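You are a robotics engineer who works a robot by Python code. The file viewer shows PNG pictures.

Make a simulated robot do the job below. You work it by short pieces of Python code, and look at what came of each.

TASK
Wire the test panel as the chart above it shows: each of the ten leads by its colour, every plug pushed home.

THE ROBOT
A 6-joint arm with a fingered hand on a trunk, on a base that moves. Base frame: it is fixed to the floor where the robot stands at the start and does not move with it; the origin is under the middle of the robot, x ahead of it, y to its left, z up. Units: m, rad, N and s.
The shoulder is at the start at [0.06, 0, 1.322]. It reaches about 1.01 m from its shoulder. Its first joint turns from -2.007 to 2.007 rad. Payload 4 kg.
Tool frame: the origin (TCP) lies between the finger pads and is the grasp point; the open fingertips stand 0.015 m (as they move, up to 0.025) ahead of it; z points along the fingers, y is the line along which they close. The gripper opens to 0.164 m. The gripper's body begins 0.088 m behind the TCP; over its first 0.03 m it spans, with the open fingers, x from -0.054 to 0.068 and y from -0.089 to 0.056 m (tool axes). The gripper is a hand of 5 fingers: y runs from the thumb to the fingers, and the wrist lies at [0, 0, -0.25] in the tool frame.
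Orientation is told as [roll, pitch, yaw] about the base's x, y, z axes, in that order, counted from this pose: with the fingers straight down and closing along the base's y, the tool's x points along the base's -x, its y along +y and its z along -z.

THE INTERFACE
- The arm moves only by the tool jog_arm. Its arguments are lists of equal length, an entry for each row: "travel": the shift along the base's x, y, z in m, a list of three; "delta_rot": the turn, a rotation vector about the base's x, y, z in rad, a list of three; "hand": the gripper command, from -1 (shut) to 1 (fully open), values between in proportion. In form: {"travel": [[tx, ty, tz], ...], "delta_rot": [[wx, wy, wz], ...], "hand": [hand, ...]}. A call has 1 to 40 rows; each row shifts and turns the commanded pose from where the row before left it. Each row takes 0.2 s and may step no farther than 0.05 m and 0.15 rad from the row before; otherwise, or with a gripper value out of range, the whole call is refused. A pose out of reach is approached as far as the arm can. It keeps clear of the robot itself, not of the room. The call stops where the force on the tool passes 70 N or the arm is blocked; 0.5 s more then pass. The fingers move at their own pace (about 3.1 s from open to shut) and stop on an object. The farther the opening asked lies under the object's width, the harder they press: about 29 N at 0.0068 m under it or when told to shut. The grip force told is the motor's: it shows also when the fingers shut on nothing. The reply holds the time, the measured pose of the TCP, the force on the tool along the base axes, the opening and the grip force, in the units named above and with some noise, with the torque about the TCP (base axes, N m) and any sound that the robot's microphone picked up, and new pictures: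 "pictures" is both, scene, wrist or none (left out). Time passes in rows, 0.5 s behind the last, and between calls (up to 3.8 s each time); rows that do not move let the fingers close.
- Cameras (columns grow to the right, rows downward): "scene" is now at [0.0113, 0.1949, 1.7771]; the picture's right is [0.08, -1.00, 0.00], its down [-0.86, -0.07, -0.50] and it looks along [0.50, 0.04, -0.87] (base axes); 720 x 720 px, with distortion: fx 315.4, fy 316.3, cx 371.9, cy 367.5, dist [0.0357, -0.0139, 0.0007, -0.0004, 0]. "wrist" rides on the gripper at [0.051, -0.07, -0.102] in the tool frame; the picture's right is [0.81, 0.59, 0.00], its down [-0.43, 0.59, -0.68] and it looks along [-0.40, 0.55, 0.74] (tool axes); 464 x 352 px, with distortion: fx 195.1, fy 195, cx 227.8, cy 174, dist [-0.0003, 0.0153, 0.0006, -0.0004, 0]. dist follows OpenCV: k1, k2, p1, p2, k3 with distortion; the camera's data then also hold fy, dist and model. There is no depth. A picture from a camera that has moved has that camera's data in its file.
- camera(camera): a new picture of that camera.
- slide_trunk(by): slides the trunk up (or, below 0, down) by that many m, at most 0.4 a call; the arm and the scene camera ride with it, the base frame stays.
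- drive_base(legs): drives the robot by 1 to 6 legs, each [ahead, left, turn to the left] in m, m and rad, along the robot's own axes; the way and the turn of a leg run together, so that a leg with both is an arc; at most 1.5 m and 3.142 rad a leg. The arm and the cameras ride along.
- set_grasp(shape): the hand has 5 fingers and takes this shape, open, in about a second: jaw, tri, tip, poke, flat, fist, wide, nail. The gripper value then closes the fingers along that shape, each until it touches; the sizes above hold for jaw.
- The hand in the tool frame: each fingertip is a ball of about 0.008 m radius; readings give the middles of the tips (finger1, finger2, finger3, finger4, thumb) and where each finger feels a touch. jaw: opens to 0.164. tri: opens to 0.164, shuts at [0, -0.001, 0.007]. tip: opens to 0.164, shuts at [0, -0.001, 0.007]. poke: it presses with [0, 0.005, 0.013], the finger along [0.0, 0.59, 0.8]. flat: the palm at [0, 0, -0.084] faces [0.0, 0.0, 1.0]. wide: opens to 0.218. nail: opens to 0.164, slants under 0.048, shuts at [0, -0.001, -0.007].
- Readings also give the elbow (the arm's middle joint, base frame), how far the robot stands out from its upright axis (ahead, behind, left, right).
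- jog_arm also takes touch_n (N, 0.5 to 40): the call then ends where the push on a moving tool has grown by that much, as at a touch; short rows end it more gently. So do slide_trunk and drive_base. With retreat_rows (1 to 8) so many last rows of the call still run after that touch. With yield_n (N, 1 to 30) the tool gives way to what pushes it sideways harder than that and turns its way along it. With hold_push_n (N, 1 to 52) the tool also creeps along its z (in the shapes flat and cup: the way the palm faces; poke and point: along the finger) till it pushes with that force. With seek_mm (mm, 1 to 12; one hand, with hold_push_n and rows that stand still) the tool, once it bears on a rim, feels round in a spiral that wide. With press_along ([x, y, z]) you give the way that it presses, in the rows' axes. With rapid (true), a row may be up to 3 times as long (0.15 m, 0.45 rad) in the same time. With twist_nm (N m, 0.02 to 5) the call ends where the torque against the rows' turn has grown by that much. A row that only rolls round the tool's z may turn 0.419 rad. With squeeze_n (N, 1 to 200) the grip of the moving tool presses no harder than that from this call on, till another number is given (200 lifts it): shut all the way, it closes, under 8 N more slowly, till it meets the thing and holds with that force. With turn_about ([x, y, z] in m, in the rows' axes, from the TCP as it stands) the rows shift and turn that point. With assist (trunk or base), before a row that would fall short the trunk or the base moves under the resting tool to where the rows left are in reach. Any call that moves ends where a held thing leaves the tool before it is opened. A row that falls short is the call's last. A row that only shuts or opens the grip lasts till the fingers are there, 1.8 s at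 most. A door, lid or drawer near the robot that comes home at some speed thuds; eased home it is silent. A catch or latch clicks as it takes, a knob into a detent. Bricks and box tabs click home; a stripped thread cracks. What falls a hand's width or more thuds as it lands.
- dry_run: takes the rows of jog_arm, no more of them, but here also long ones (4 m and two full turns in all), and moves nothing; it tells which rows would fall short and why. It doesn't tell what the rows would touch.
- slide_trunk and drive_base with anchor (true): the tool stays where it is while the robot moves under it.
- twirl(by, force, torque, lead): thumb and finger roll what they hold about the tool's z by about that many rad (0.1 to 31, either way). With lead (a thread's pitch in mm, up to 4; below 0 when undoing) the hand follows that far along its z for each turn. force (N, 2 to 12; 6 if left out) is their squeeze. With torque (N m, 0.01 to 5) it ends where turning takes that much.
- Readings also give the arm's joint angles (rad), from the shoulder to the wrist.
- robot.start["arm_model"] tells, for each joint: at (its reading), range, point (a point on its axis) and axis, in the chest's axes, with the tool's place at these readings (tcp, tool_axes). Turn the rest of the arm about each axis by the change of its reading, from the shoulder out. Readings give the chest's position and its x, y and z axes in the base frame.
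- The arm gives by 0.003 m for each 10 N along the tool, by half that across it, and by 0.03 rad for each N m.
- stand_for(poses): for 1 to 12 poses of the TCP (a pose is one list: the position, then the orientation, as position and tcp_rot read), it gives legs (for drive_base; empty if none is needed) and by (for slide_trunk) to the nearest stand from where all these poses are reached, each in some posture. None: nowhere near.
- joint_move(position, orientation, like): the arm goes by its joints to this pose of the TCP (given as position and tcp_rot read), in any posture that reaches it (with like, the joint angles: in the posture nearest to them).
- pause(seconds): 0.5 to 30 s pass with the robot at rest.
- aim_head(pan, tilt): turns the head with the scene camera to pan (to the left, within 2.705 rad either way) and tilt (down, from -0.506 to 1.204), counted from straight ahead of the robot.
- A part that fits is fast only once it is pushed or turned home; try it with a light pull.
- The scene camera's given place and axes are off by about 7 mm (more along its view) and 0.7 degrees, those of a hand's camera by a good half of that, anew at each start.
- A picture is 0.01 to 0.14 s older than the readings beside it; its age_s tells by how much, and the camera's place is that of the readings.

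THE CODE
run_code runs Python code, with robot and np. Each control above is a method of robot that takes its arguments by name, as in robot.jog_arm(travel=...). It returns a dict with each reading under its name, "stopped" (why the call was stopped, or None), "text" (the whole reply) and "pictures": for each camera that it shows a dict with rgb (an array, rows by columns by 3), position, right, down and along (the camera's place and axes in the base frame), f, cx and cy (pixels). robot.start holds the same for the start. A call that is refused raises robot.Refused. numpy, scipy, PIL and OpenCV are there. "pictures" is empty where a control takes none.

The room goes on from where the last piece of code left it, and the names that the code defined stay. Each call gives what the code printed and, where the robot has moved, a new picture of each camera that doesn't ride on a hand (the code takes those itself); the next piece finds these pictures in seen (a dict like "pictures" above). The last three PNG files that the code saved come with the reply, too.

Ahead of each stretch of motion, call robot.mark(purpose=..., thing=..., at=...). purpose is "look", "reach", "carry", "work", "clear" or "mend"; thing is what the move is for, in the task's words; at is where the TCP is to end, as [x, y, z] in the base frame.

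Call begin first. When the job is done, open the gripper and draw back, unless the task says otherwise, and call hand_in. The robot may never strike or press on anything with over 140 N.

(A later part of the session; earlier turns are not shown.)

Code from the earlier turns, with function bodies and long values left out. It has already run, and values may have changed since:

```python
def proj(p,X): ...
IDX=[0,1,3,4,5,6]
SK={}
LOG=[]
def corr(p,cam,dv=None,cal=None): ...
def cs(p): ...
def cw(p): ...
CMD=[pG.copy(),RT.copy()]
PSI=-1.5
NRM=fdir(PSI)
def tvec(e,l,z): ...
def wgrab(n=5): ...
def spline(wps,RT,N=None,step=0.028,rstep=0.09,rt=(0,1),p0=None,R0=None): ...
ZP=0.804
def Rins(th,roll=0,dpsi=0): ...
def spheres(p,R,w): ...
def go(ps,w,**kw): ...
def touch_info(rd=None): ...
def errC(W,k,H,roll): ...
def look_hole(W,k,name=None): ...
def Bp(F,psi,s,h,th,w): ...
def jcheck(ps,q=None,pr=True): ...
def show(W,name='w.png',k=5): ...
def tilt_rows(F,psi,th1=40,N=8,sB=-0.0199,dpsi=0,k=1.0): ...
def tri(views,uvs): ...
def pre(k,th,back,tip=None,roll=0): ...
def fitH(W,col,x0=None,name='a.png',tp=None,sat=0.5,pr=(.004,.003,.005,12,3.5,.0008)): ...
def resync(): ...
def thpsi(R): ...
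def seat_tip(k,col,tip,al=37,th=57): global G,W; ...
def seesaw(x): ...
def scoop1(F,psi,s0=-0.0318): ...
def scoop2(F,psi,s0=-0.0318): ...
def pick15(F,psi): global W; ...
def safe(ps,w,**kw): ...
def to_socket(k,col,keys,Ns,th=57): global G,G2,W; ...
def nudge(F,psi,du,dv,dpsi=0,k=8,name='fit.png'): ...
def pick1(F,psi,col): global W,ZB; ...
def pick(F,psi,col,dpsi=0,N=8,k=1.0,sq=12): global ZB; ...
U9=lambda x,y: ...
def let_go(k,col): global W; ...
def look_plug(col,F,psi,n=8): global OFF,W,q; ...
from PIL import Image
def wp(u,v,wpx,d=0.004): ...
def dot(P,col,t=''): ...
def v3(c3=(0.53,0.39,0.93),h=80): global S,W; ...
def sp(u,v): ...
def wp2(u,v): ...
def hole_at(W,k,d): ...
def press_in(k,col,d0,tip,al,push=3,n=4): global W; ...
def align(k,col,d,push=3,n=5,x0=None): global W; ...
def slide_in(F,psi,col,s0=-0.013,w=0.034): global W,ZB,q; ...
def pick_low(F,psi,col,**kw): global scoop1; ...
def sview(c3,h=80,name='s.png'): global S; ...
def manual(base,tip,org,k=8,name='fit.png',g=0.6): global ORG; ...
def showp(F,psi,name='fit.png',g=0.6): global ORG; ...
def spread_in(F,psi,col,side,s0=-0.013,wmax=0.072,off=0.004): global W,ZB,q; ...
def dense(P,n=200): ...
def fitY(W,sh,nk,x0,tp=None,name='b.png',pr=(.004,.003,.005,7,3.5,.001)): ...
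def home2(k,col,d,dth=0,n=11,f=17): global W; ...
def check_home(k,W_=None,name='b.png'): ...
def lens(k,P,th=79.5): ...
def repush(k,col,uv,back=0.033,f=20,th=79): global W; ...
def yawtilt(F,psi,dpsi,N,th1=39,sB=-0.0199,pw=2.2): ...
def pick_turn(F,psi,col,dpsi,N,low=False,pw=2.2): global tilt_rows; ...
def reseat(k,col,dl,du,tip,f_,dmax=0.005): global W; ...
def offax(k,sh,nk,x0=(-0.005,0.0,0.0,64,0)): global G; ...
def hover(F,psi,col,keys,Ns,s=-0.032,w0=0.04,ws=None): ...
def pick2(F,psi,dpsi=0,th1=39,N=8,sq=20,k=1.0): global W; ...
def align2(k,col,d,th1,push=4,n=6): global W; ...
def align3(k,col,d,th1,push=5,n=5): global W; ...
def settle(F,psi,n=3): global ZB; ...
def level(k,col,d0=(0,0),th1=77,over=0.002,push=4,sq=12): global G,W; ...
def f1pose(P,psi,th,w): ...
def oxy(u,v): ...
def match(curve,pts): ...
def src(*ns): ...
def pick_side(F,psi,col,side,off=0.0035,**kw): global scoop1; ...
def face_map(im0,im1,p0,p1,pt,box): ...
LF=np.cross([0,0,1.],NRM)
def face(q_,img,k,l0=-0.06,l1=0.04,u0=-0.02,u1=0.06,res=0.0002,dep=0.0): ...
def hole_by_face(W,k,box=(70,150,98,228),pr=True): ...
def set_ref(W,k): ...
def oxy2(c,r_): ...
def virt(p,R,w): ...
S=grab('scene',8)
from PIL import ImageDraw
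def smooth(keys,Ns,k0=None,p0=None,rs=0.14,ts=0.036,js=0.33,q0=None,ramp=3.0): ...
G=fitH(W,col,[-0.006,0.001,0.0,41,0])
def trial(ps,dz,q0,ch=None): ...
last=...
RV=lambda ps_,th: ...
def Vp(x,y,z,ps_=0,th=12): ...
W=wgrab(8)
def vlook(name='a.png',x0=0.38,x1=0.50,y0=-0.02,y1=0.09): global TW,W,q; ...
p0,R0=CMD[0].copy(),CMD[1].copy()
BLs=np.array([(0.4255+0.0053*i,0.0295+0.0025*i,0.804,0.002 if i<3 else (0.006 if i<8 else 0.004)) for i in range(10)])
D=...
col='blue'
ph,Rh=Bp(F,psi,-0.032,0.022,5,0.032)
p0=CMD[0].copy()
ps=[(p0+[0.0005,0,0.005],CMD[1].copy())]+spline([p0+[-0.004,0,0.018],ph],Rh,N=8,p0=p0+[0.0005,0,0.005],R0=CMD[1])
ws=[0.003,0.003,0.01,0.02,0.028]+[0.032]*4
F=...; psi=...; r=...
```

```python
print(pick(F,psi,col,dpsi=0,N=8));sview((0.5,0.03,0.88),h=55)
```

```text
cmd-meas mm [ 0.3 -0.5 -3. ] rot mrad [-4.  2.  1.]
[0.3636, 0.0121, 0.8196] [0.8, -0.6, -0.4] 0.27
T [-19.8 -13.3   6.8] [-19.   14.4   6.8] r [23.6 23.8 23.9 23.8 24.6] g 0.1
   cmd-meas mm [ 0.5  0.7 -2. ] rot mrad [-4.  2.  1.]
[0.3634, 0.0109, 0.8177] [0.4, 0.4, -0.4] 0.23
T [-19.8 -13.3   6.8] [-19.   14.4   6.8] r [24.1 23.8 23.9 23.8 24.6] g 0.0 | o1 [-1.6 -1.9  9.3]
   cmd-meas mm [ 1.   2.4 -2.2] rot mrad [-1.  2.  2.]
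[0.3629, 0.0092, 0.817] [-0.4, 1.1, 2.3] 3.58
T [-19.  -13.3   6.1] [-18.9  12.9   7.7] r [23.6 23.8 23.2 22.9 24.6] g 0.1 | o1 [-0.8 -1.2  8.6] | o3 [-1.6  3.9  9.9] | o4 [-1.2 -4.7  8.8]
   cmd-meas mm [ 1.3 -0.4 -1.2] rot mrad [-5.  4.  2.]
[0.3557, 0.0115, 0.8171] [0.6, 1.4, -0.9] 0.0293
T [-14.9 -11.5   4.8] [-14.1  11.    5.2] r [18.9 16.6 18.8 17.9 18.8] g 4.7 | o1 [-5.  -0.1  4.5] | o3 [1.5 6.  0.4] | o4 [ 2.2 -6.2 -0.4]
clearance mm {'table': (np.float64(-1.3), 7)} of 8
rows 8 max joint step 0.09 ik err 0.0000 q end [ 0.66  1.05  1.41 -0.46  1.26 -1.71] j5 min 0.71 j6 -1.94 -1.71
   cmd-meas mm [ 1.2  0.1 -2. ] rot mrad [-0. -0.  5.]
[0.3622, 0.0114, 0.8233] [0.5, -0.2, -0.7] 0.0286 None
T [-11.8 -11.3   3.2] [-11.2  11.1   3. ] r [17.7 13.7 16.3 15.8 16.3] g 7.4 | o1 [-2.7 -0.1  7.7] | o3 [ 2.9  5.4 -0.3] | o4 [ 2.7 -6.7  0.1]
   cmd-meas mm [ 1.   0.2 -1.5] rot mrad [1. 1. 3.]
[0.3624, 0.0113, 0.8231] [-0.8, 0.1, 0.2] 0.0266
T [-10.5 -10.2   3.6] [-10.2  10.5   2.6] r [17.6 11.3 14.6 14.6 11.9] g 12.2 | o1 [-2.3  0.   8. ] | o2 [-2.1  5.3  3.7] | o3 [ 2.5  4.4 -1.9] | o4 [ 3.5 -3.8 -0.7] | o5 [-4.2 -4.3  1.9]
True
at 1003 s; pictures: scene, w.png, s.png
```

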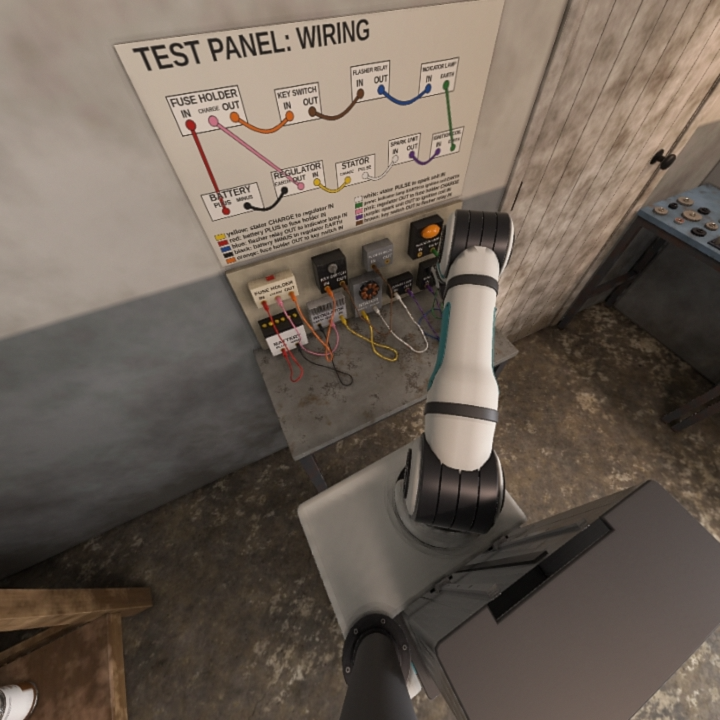

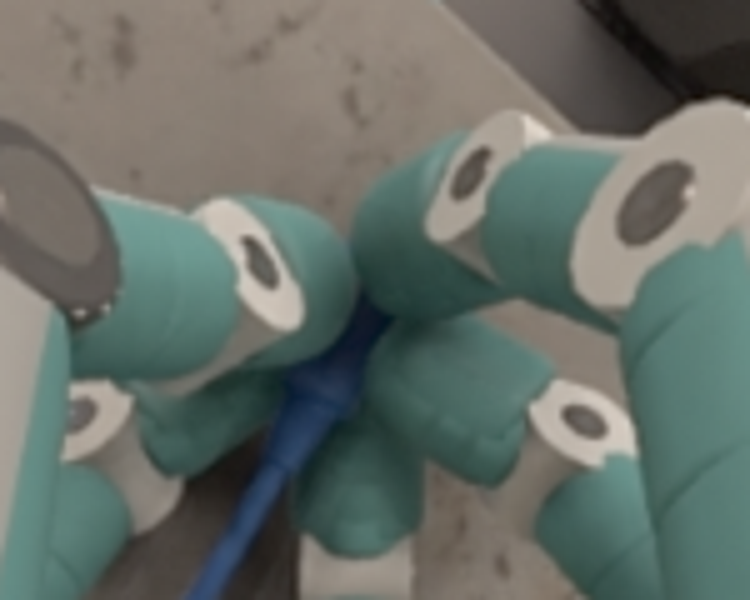

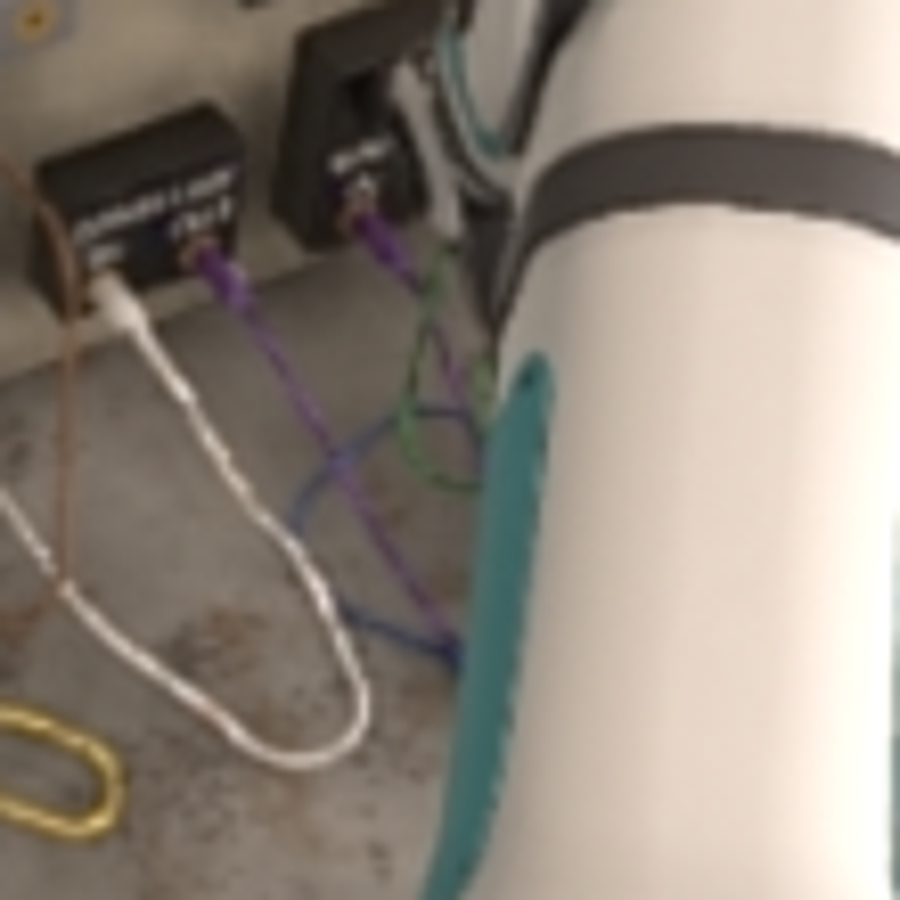

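```python
resync();k0=thpsi(CMD[1]);k0=(k0[0]%360,k0[1]);print(k0)
keys=[(0.36,0.013,0.875,178,27),(0.37,0.02,0.96,130,13),(0.39,0.03,1.07,60,14),(0.425,0.04,1.17,5,27)]
ps=smooth(keys,[4,7,8,8],k0=k0);print(len(ps));J=jcheck(ps,pr=False);print(J[:,4].max(),J[:,1].min())
if safe(ps,0.012):
    robot.mark(purpose='carry',thing='blue plug',at=ps[-1][0].tolist())
    r=go(ps,0.0);print(r['position'],r['contact_force'],r['stopped']);touch_info();v3((0.47,0.05,0.88),h=60)
```

```text
(np.float64(183.8098929722831), np.float64(39.277397497657105))
26
1.2287770691382283 0.08335372241117397
clearance mm {'table': (np.float64(13.9), 0)} of 26
rows 26 max joint step 0.12 ik err 0.0000 q end [0.93 0.08 1.88 0.48 0.97 0.64] j5 min 0.97 j6 -1.74 0.64
   cmd-meas mm [ 0.7 -1.8  0. ] rot mrad [3. 3. 2.]
[0.3773, 0.0268, 1.0141] [-0.1, 0.0, -1.2] stopped in row 16: the held thing left the tool; the commanded pose is now the measured one
T [-10.5 -10.2   3.6] [-10.2  10.5   2.6] r [17.6 11.2 14.6 14.6 13.5] g 11.2 | o1 [-2.3 -0.9  7.4] | o2 [-2.8  5.1  4.4] | o3 [ 2.   4.8 -1.9] | o4 [ 2.2 -3.7 -1. ] | o5 [-4.3 -4.6  1.8]
at 1007 s; pictures: scene, s.png, w.png
```

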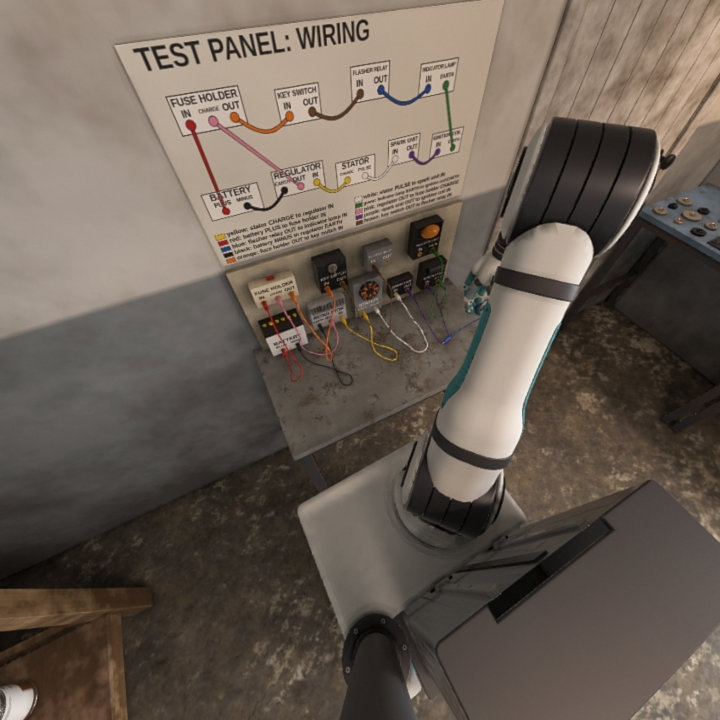

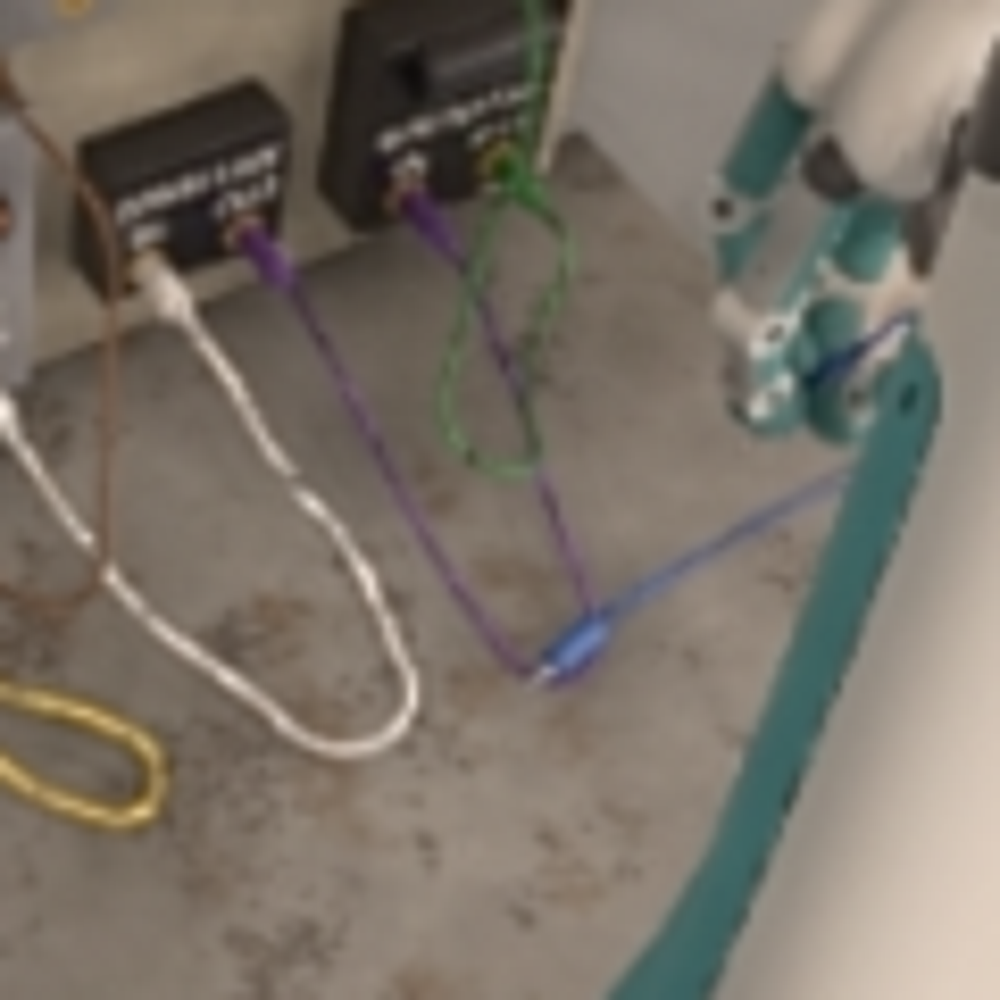

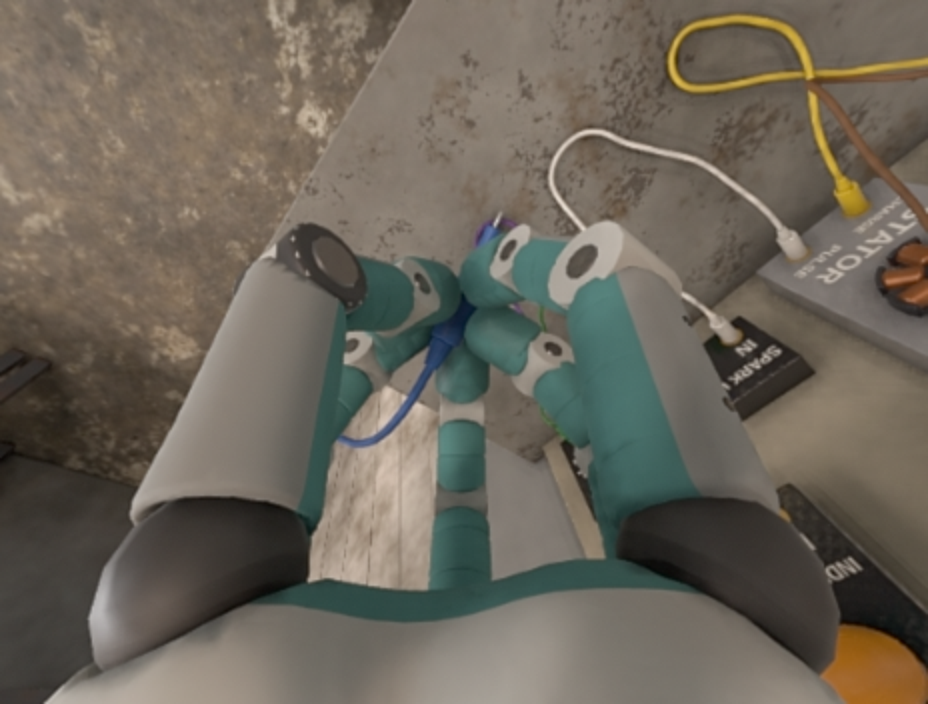

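```python
resync();k0=thpsi(CMD[1]);print(k0)
keys=[(0.405,0.03,1.13,48,18),(0.43,0.05,1.27,5,30),(0.43,0.13,1.30,-5,30),(0.43,0.205,1.29,-6,26)]
ps=smooth(keys,[7,8,4,4],k0=k0,ts=0.03);print(len(ps));J=jcheck(ps,pr=False);print(J[:,4].max(),J[:,1].min());print(np.array([np.r_[x[0],thpsi(x[1])] for x in ps]).round(3)[::2])
qq=np.array(last['joint angles']);qq[IDX]=J[-1,:6];k='lampIN';pe,Re=pre(k,57,0.015)
ps2=smooth([(0.43,0.20,1.23,-6,26),(0.455,0.125,1.15,-5,32),(0.53,0.06,1.05,-2,47),(*pe,PSI,57)],[3,5,6,5],p0=ps[-1][0],k0=(-6,26),q0=qq,ts=0.025);J2=jcheck(ps2,q=qq,pr=False);print(len(ps2),J2[:,1].min(),J2[:,-2].max(),J2[:,-1].max());print(safe(ps,0.012))
```

```text
(np.float64(92.91637091355072), np.float64(10.932346796549378))
19
1.257548242724968 -0.31190300962779305
[[ 0.379  0.027  1.021 90.295 11.262]
 [ 0.387  0.029  1.053 77.206 13.05 ]
 [ 0.396  0.03   1.093 61.543 15.49 ]
 [ 0.406  0.03   1.136 45.967 18.429]
 [ 0.416  0.027  1.182 30.588 22.261]
 [ 0.426  0.029  1.233 15.444 26.943]
 [ 0.43   0.062  1.279  2.337 30.525]
 [ 0.43   0.117  1.299 -4.272 30.415]
 [ 0.43   0.176  1.296 -6.079 27.782]
 [ 0.43   0.205  1.29  -6.    26.   ]]
19 -0.3123198285126984 4.007097138013175e-08 0.18039253043863435
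clearance mm {} of 19
rows 19 max joint step 0.14 ik err 0.0000 q end [ 0.56 -0.31  1.97  0.22  1.08  1.37] j5 min 1.08 j6 -0.64 1.37
True
at 1007 s; pictures: none, as the robot has not moved
```

```python
keys=[(0.405,0.03,1.13,48,17),(0.43,0.05,1.27,5,25),(0.43,0.13,1.30,-5,24),(0.43,0.205,1.29,-6,20)]
ps=smooth(keys,[7,8,4,4],k0=k0,ts=0.026,ramp=4);J=jcheck(ps,pr=False);print(len(ps),J[:,4].max(),J[:,1].min())
if safe(ps,0.012):
    robot.mark(purpose='carry',thing='blue plug',at=ps[-1][0].tolist())
    r=go(ps,0.0);print(r['position'],r['contact_force'],r['stopped']);touch_info();v3((0.42,0.17,0.95),h=90)
```

```text
21 1.2552303263903717 -0.2491891750987239
clearance mm {} of 21
rows 21 max joint step 0.14 ik err 0.0000 q end [ 0.53 -0.25  1.89  0.15  1.19  1.43] j5 min 1.12 j6 -0.65 1.43
   cmd-meas mm [-0.4  1.1  0. ] rot mrad [ 2. 10. 13.]
[0.387, 0.028, 1.0523] [0.2, 0.3, -0.2] stopped in row 5: the held thing left the tool; the commanded pose is now the measured one
T [-10.5 -10.2   3.6] [-10.2  10.5   2.6] r [17.6  9.8 14.6 14.6 13.5] g 10.4 | o1 [-3.5 -0.2  7.2] | o2 [-3.5  2.6  2.6] | o3 [ 2.8  4.4 -2.6] | o4 [ 1.4 -4.  -2.1] | o5 [-4.1 -3.6  0.8]
at 1009 s; pictures: scene, s.png, w.png
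```

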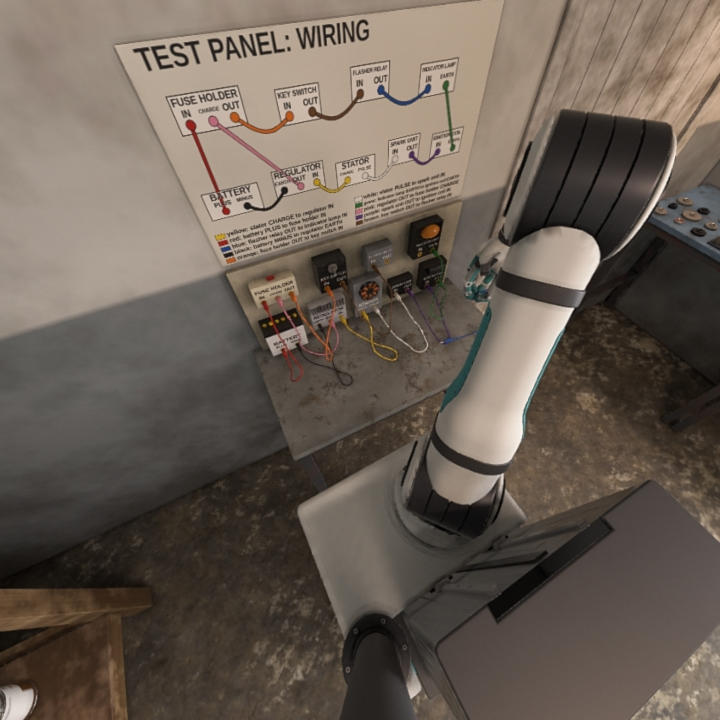

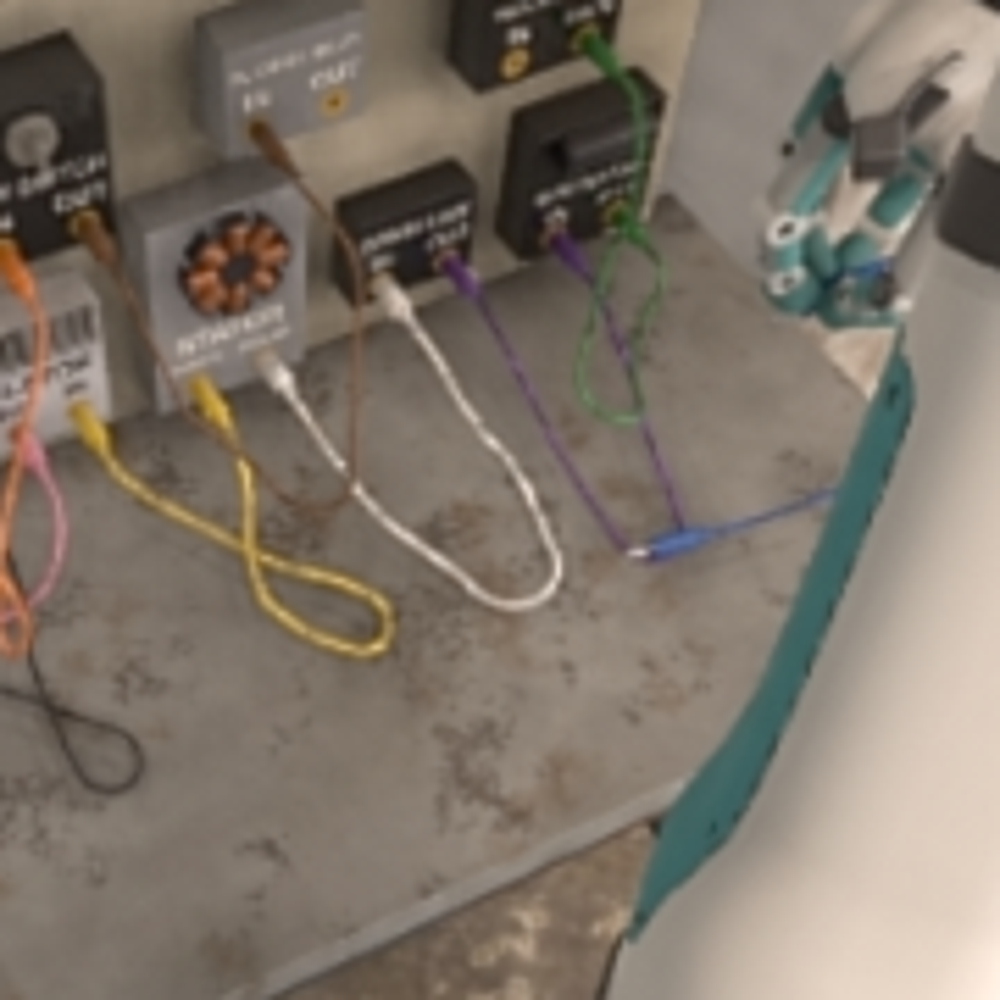

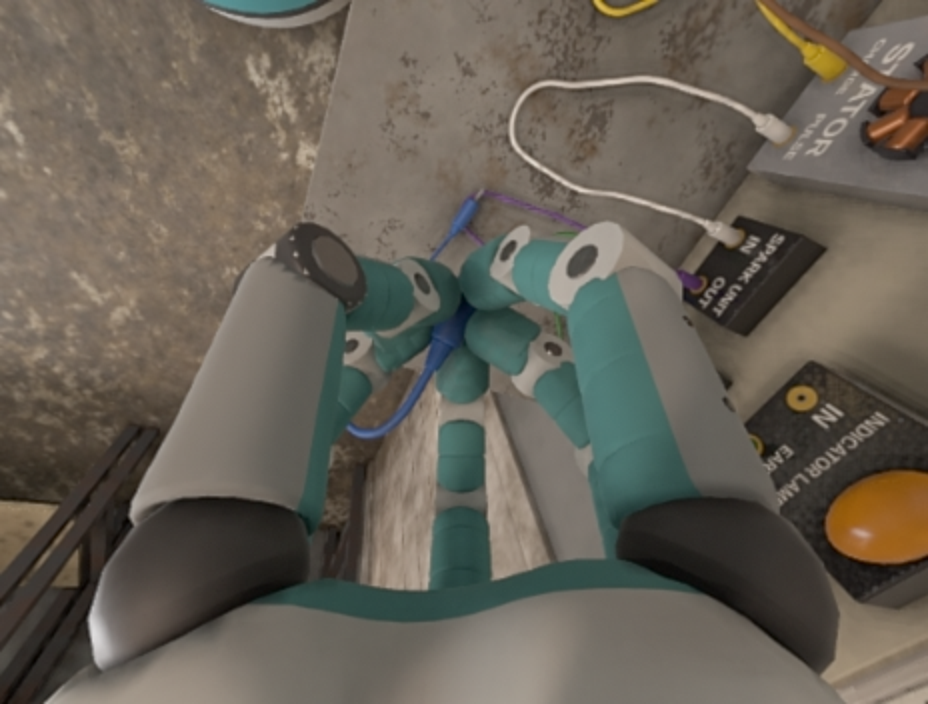

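```python
print(last['width'],[ (l['width'],l['grasp_force']) for l in LOG[-5:]])
resync();k0=thpsi(CMD[1]);print(k0)
keys=[(0.408,0.03,1.15,42,18),(0.43,0.05,1.27,5,25),(0.43,0.13,1.30,-5,24),(0.43,0.205,1.29,-6,20)]
ps=smooth(keys,[6,7,4,4],k0=k0,ts=0.028,ramp=3);J=jcheck(ps,pr=False);print(len(ps),J[:,4].max(),J[:,1].min())
if safe(ps,0.012):
    robot.mark(purpose='carry',thing='blue plug',at=ps[-1][0].tolist())
    r=go(ps,0.0);print(r['position'],r['contact_force'],r['stopped'],r['width']);touch_info();v3((0.42,0.17,0.95),h=90)
```

```text
0.0277 [(0.0293, 4.7), (0.0286, 7.4), (0.0266, 12.2), (0.0265, 11.2), (0.0277, 10.4)]
(np.float64(76.95408748303748), np.float64(12.633810803849729))
18 1.2598794805588192 -0.2491891750987721
clearance mm {} of 18
rows 18 max joint step 0.15 ik err 0.0000 q end [ 0.53 -0.25  1.89  0.15  1.19  1.43] j5 min 1.17 j6 -0.4 1.43
   cmd-meas mm [ 0.1 -1.5  0.1] rot mrad [ -8.   3. -10.]
[0.3882, 0.0298, 1.0583] [0.1, 0.3, 0.4] stopped in row 3: the held thing left the tool; the commanded pose is now the measured one 0.0268
T [-10.5 -10.2   3.6] [-10.2  10.5   2.6] r [17.6  9.9 14.6 14.6 13.5] g 10.9 | o1 [-3.3 -1.1  7.9] | o2 [-2.9  4.2  3.4] | o3 [ 1.6  5.  -3. ] | o4 [ 2.8 -4.4 -2.4] | o5 [-3.6 -5.   0.9]
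at 1010 s; pictures: scene, s.png, w.png
```

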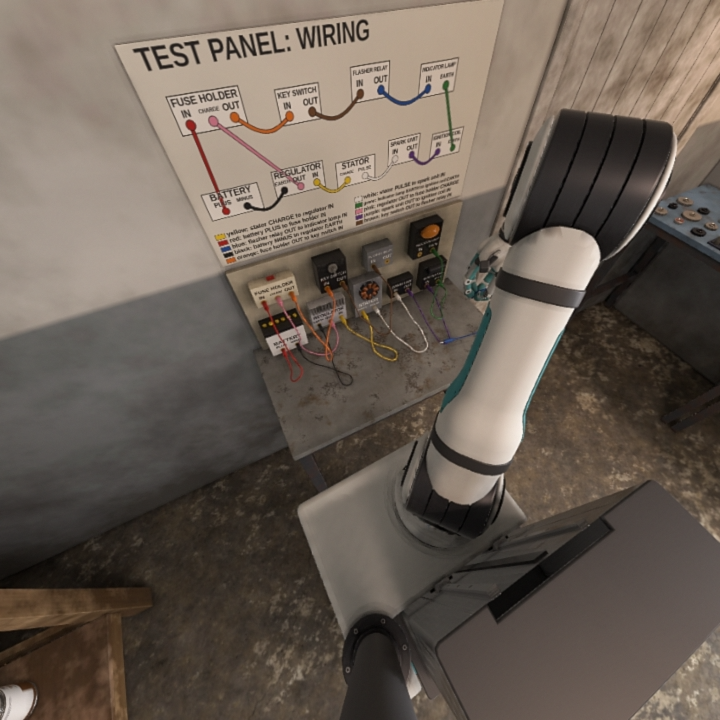

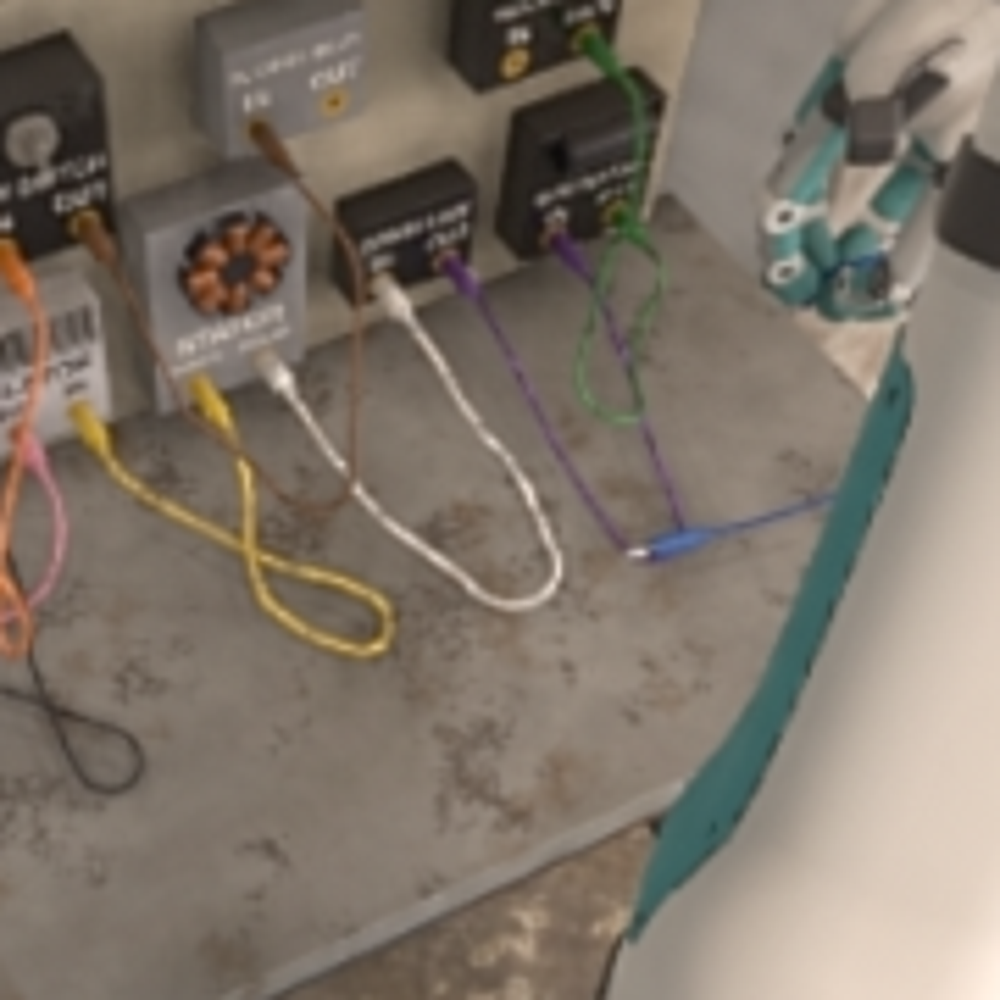

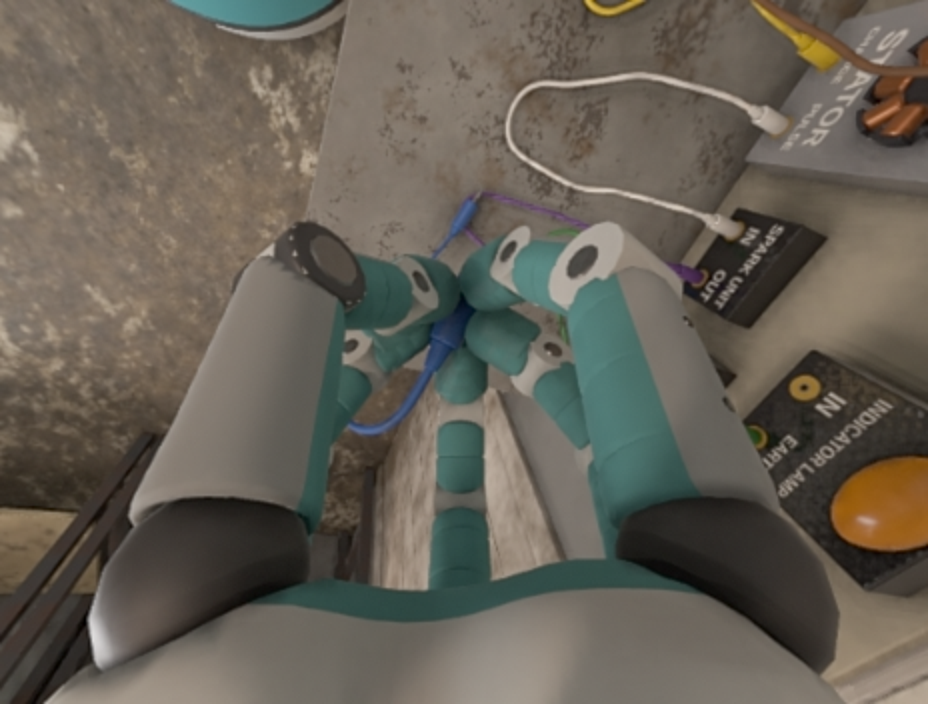

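```python
resync();k0=thpsi(CMD[1]);print(k0)
ps=smooth(keys,[6,7,4,4],k0=k0,ts=0.028,ramp=3)
if safe(ps,0.012):
    robot.mark(purpose='carry',thing='blue plug',at=ps[-1][0].tolist())
    r=go(ps,0.0,squeeze_n=14);print(r['position'],r['contact_force'],r['stopped'],r['width']);touch_info();v3((0.42,0.17,0.95),h=90)
```

```text
(np.float64(75.43693629946793), np.float64(13.217903503604449))
clearance mm {} of 17
rows 17 max joint step 0.15 ik err 0.0000 q end [ 0.53 -0.25  1.89  0.15  1.19  1.43] j5 min 1.17 j6 -0.37 1.43
   cmd-meas mm [-1.  -0.8  0.1] rot mrad [ 4. -1.  8.]
[0.431, 0.2058, 1.2899] [0.0, -0.1, -0.9] None 0.0274
T [-10.5 -10.2   3.6] [-10.2  10.5   2.6] r [16.  10.8 14.6 14.6 13.5] g 10.0 | o1 [-2.2 -0.2  8.4] | o2 [-4.1  4.3  2.1] | o3 [ 2.2  4.1 -3.1] | o4 [ 3.  -4.2 -1.4]
at 1016 s; pictures: scene, s.png, w.png
```

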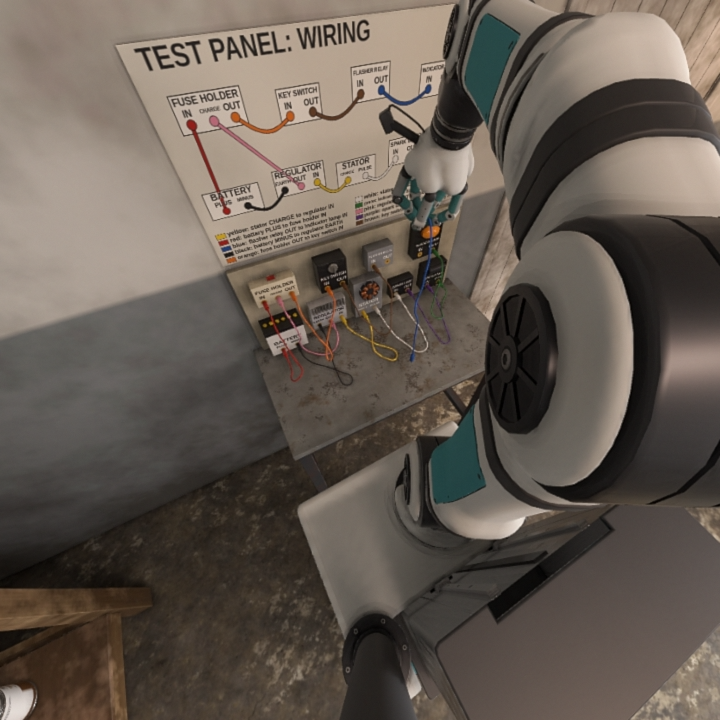

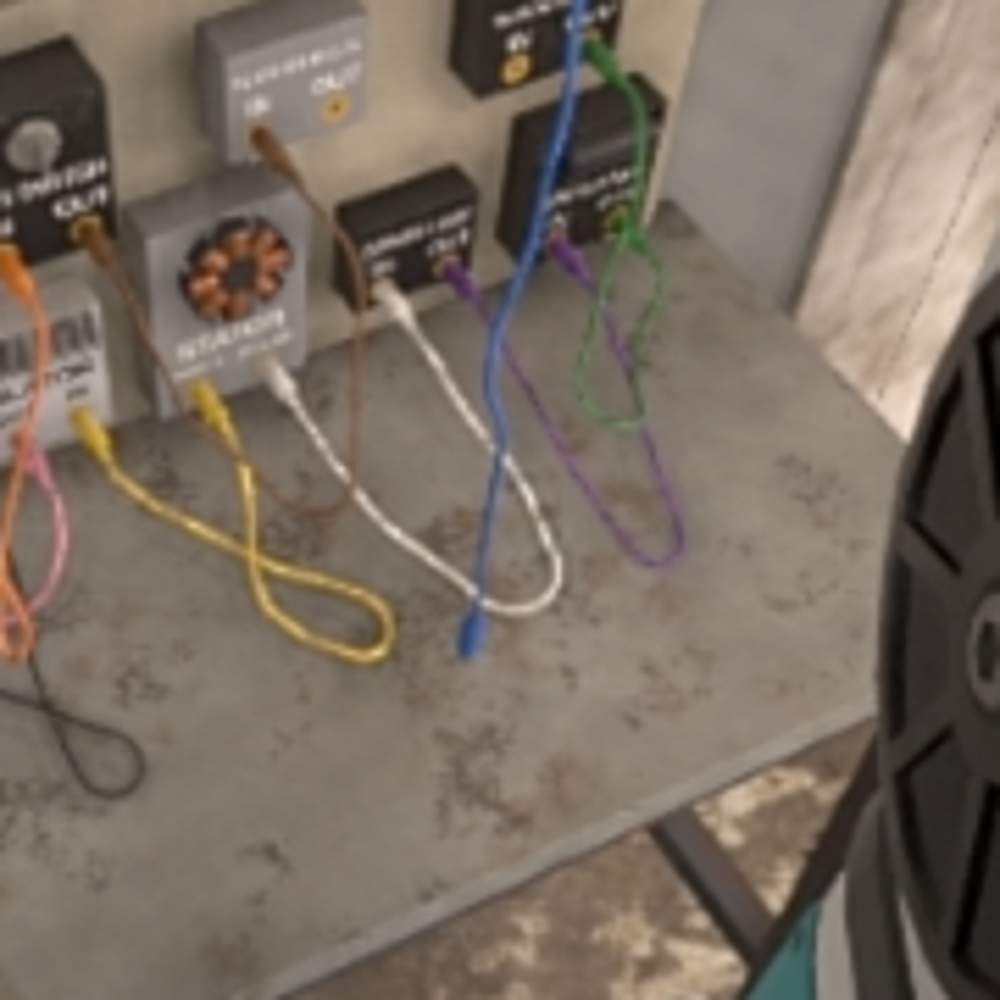

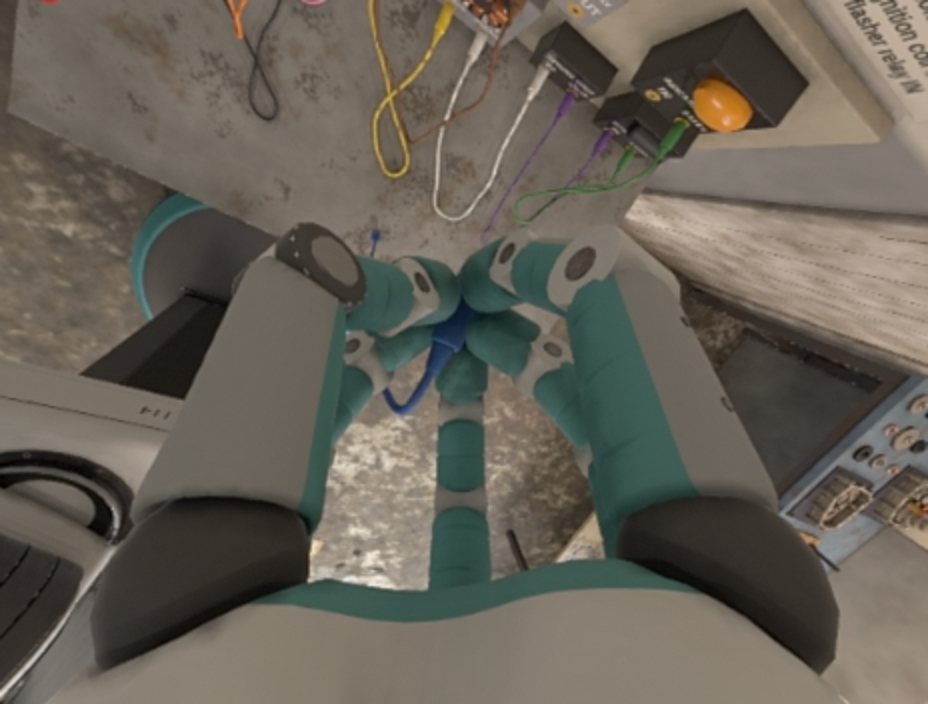

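```python
Sc=corr(S,'scene');c=proj(S,np.array((0.42,0.17,0.95)));o_=np.array([int(c[0]-90),int(c[1]-90)])
P=tri([Sc,cw(W)],[o_+np.array((470,645))*0.18-0.41,np.array((376,235))/2-0.25]);print(P)
resync();k='lampIN';pe,Re=pre(k,57,0.015)
ps2=smooth([(0.432,0.203,1.225,-6,20),(0.45,0.13,1.15,-5,28),(0.53,0.062,1.05,-2,46),(*pe,PSI,57)],[3,5,6,5],ts=0.024);print(len(ps2),safe(ps2,0.012));print(np.array([np.r_[x[0],thpsi(x[1])] for x in ps2]).round(3))
```

```text
[0.3883 0.2072 0.8927]
clearance mm {} of 20
rows 20 max joint step 0.18 ik err 0.0000 q end [ 0.81  0.6   1.89  1.81  0.65 -0.49] j5 min 0.54 j6 -0.49 1.43
20 True
[[ 0.431  0.206  1.282 -6.316 19.615]
 [ 0.431  0.207  1.267 -6.233 19.613]
 [ 0.431  0.206  1.244 -6.107 19.734]
 [ 0.432  0.202  1.221 -5.978 20.092]
 [ 0.433  0.193  1.2   -5.846 20.913]
 [ 0.436  0.178  1.183 -5.697 22.311]
 [ 0.44   0.159  1.169 -5.501 24.209]
 [ 0.446  0.14   1.157 -5.219 26.507]
 [ 0.454  0.123  1.144 -4.813 29.129]
 [ 0.464  0.109  1.129 -4.302 31.942]
 [ 0.475  0.097  1.113 -3.753 34.826]
 [ 0.488  0.087  1.096 -3.216 37.718]
 [ 0.502  0.078  1.08  -2.724 40.592]
 [ 0.516  0.07   1.064 -2.304 43.433]
 [ 0.531  0.061  1.049 -1.978 46.231]
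 [ 0.547  0.053  1.034 -1.752 48.98 ]
 [ 0.564  0.044  1.021 -1.605 51.689]
 [ 0.58   0.035  1.007 -1.522 54.363]
 [ 0.592  0.029  0.999 -1.499 56.126]
 [ 0.598  0.026  0.995 -1.5   57.   ]]
at 1016 s; pictures: none, as the robot has not moved
```

```python
def look_held(k,col):
    global W,G
    W=wgrab(8);look_hole(W,k);G=fitH(W,col,[-0.005,0.001,0.0,42,0]);Image.fromarray(np.clip(255*(W['rgbf']/255)**0.75,0,255).astype(np.uint8)).resize((696,528),Image.BICUBIC).save('w.png')
robot.mark(purpose='carry',thing='blue plug',at=pe.tolist())
r=go(ps2,0.0);print(r['position'],r['contact_force'],r['stopped']);touch_info()
if not r['stopped']: look_held(k,col)
sview((0.44,0.14,0.83),h=60)
```

```text
cmd-meas mm [ 1.6  2.9 -0.7] rot mrad [-2.  6. -4.]
[0.596, 0.0235, 0.9953] [-0.6, -0.2, 0.3] None
T [-10.7  -8.6   3.2] [-10.2  10.5   2.6] r [16.   9.8 13.7 14.6 12.4] g 9.6 | o1 [-2.8  0.4  8.2] | o2 [-2.5  4.5  2.9] | o3 [ 2.5  2.9 -1.9] | o4 [ 3.2 -3.5  0. ] | o5 [-1.7 -5.   0.6]
ring [0.6 1.3] [0.15 0.1 ] 62 hole [0.6 1.3] 27
refine ['lampIN'] [-0.4 -0.8 -0.2  0.2 -0.1 -0.1] max res 0.2
shoulder [-6.7  1.1 -1.8] alpha 44.3 yaw 2.0 D 11.6 tip [21.2  2.5 25.5] sd [1.4 1.1 1.7] a 16.9 [ 0.4  0.4  0.1 -0.9 -0.6] dil 0.50
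at 1021 s; pictures: scene, a.png, w.png, s.png
```

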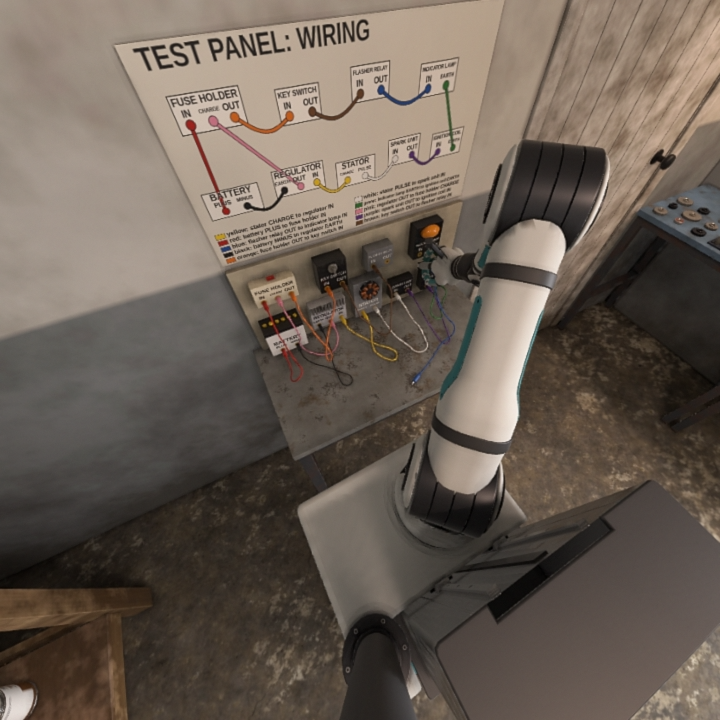

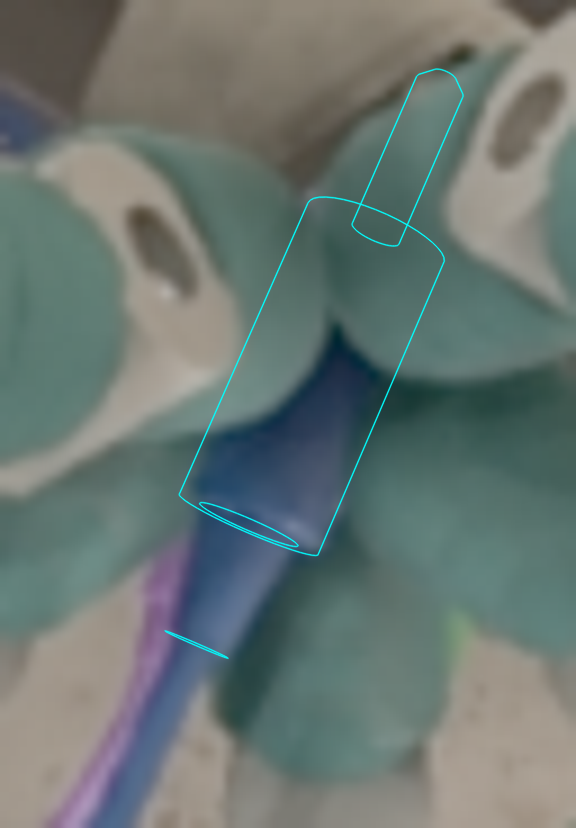

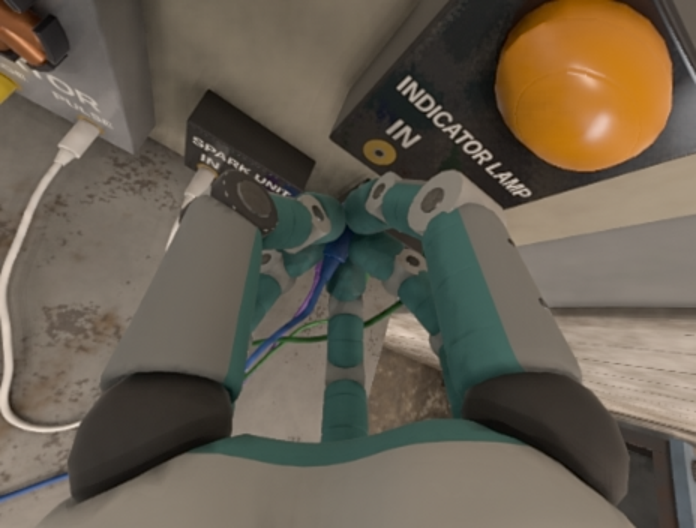

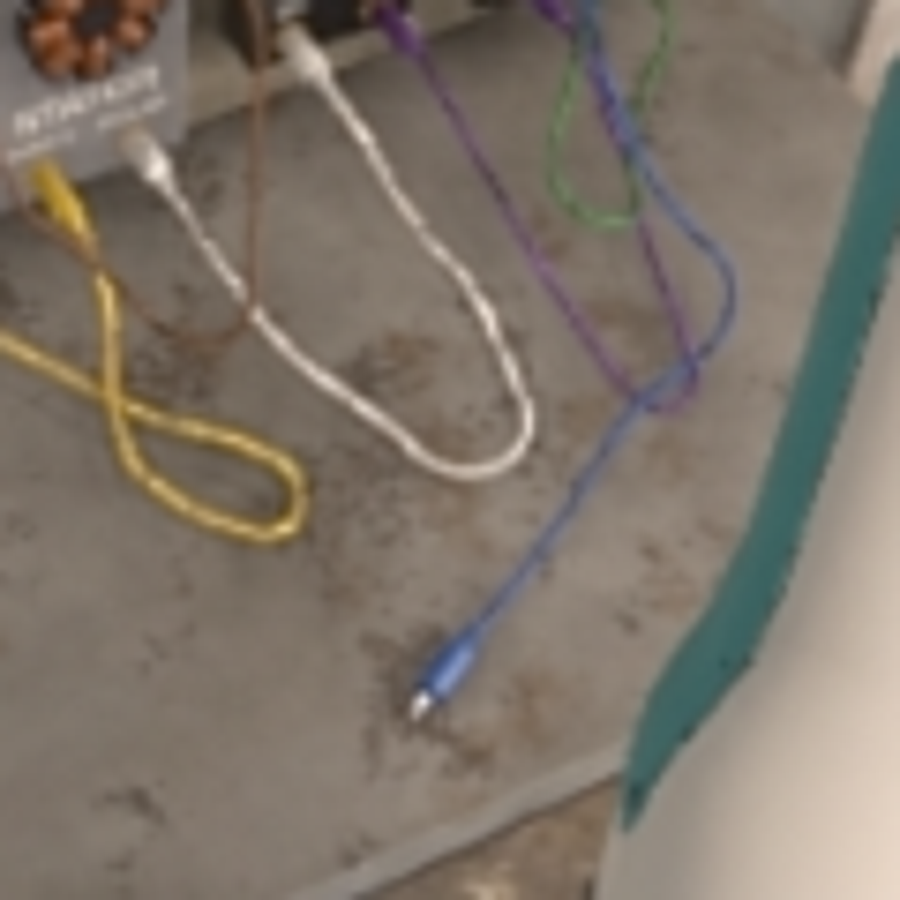

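```python
set_ref(W,k);tip=tvec(.0215,.002,.0258);print(seat_tip(k,col,tip,al=44,th=57))
W=wgrab(8);B=hole_by_face(W,k,box=(92,245,110,195));G=fitH(W,col,[-0.006,0.001,0.0,43,0]);errC(W,k,G,0)
```

```text
clearance mm {'lampIN': (np.float64(3.4), 6), 'dome': (np.float64(-2.3), 6)} of 7
rows 7 max joint step 0.02 ik err 0.0000 q end [ 0.78  0.62  1.84  1.81  0.63 -0.45] j5 min 0.63 j6 -0.48 -0.45
False
match 1.0 [5 2] [0.7 1.1]
refine ['lampIN'] [-0.5 -0.6 -0.2  0.2 -0.1 -0.1] max res 0.2
shoulder [-6.7  1.1 -1.7] alpha 44.2 yaw 2.2 D 11.6 tip [21.2  2.6 25.5] sd [1.4 1.1 1.7] a 16.9 [ 0.5  0.5  0.1 -0.9 -0.6] dil 0.52
tip: in -17.1 up -3.7 left 0.1 | if on the face: up -27.0 left -9.9 | if at hole height: in -19.8 left 1.7 | B back 53.2 up -17.8 left -1.6 | plug pitch 13.0 yaw 2.4
at 1021 s; pictures: b.png, a.png
```

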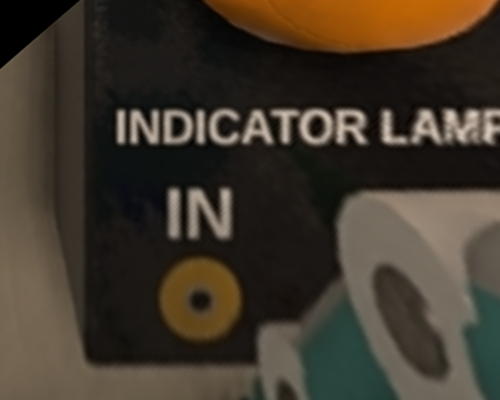

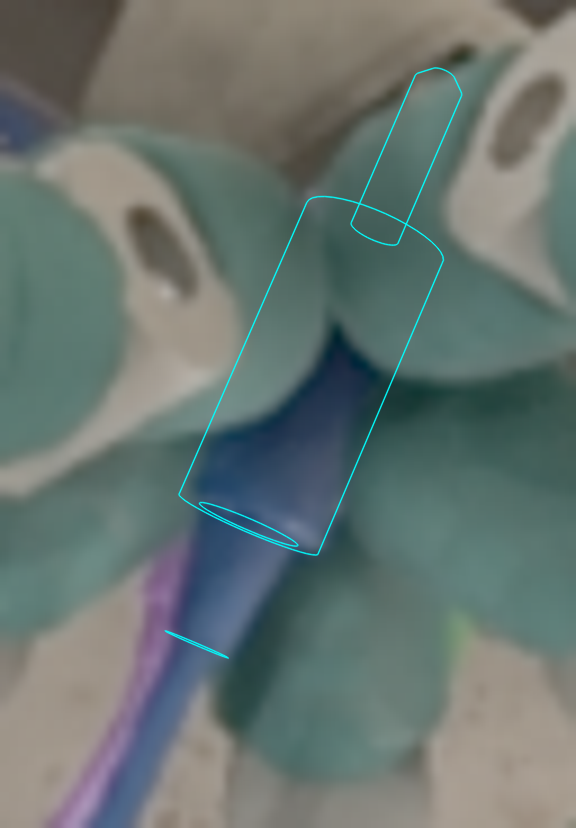

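```python
q=W['q'];DC=(SK['lampIN']+SK['lampE'])/2+[0.002,0,0.07]
im_=Image.fromarray(np.clip(255*(W['rgbf']/255)**0.75,0,255).astype(np.uint8)).resize((928,704),Image.BICUBIC);D_=ImageDraw.Draw(im_)
for el in np.radians([0,25,50,75]):
    a=np.linspace(0,2*np.pi,40);X=DC+0.023*(np.cos(el)*(np.cos(a)[:,None]*LF+np.sin(a)[:,None]*np.array([0,0,1.]))-np.sin(el)*NRM);D_.line([tuple(p) for p in (proj(q,X)+.5)*2],fill='cyan')
im_.save('a.png')
for th in(57,60):
    RT=Rins(th,0);p1=SK[k]+0.004*NRM-RT@tip;H=spheres(p1,RT,0.012);print(th,((np.linalg.norm(H[:,:3]-DC,axis=1)-H[:,3]-0.023).min()*1e3).round(1))
R1=Rins(79,0);H=spheres(SK[k]-0.018*NRM+[0,0,0.005],R1,0.012);print(((np.linalg.norm(H[:,:3]-DC,axis=1)-H[:,3]-0.023).min()*1e3).round(1))
```

```text
57 4.3
60 7.1
9.2
at 1021 s; pictures: a.png
```

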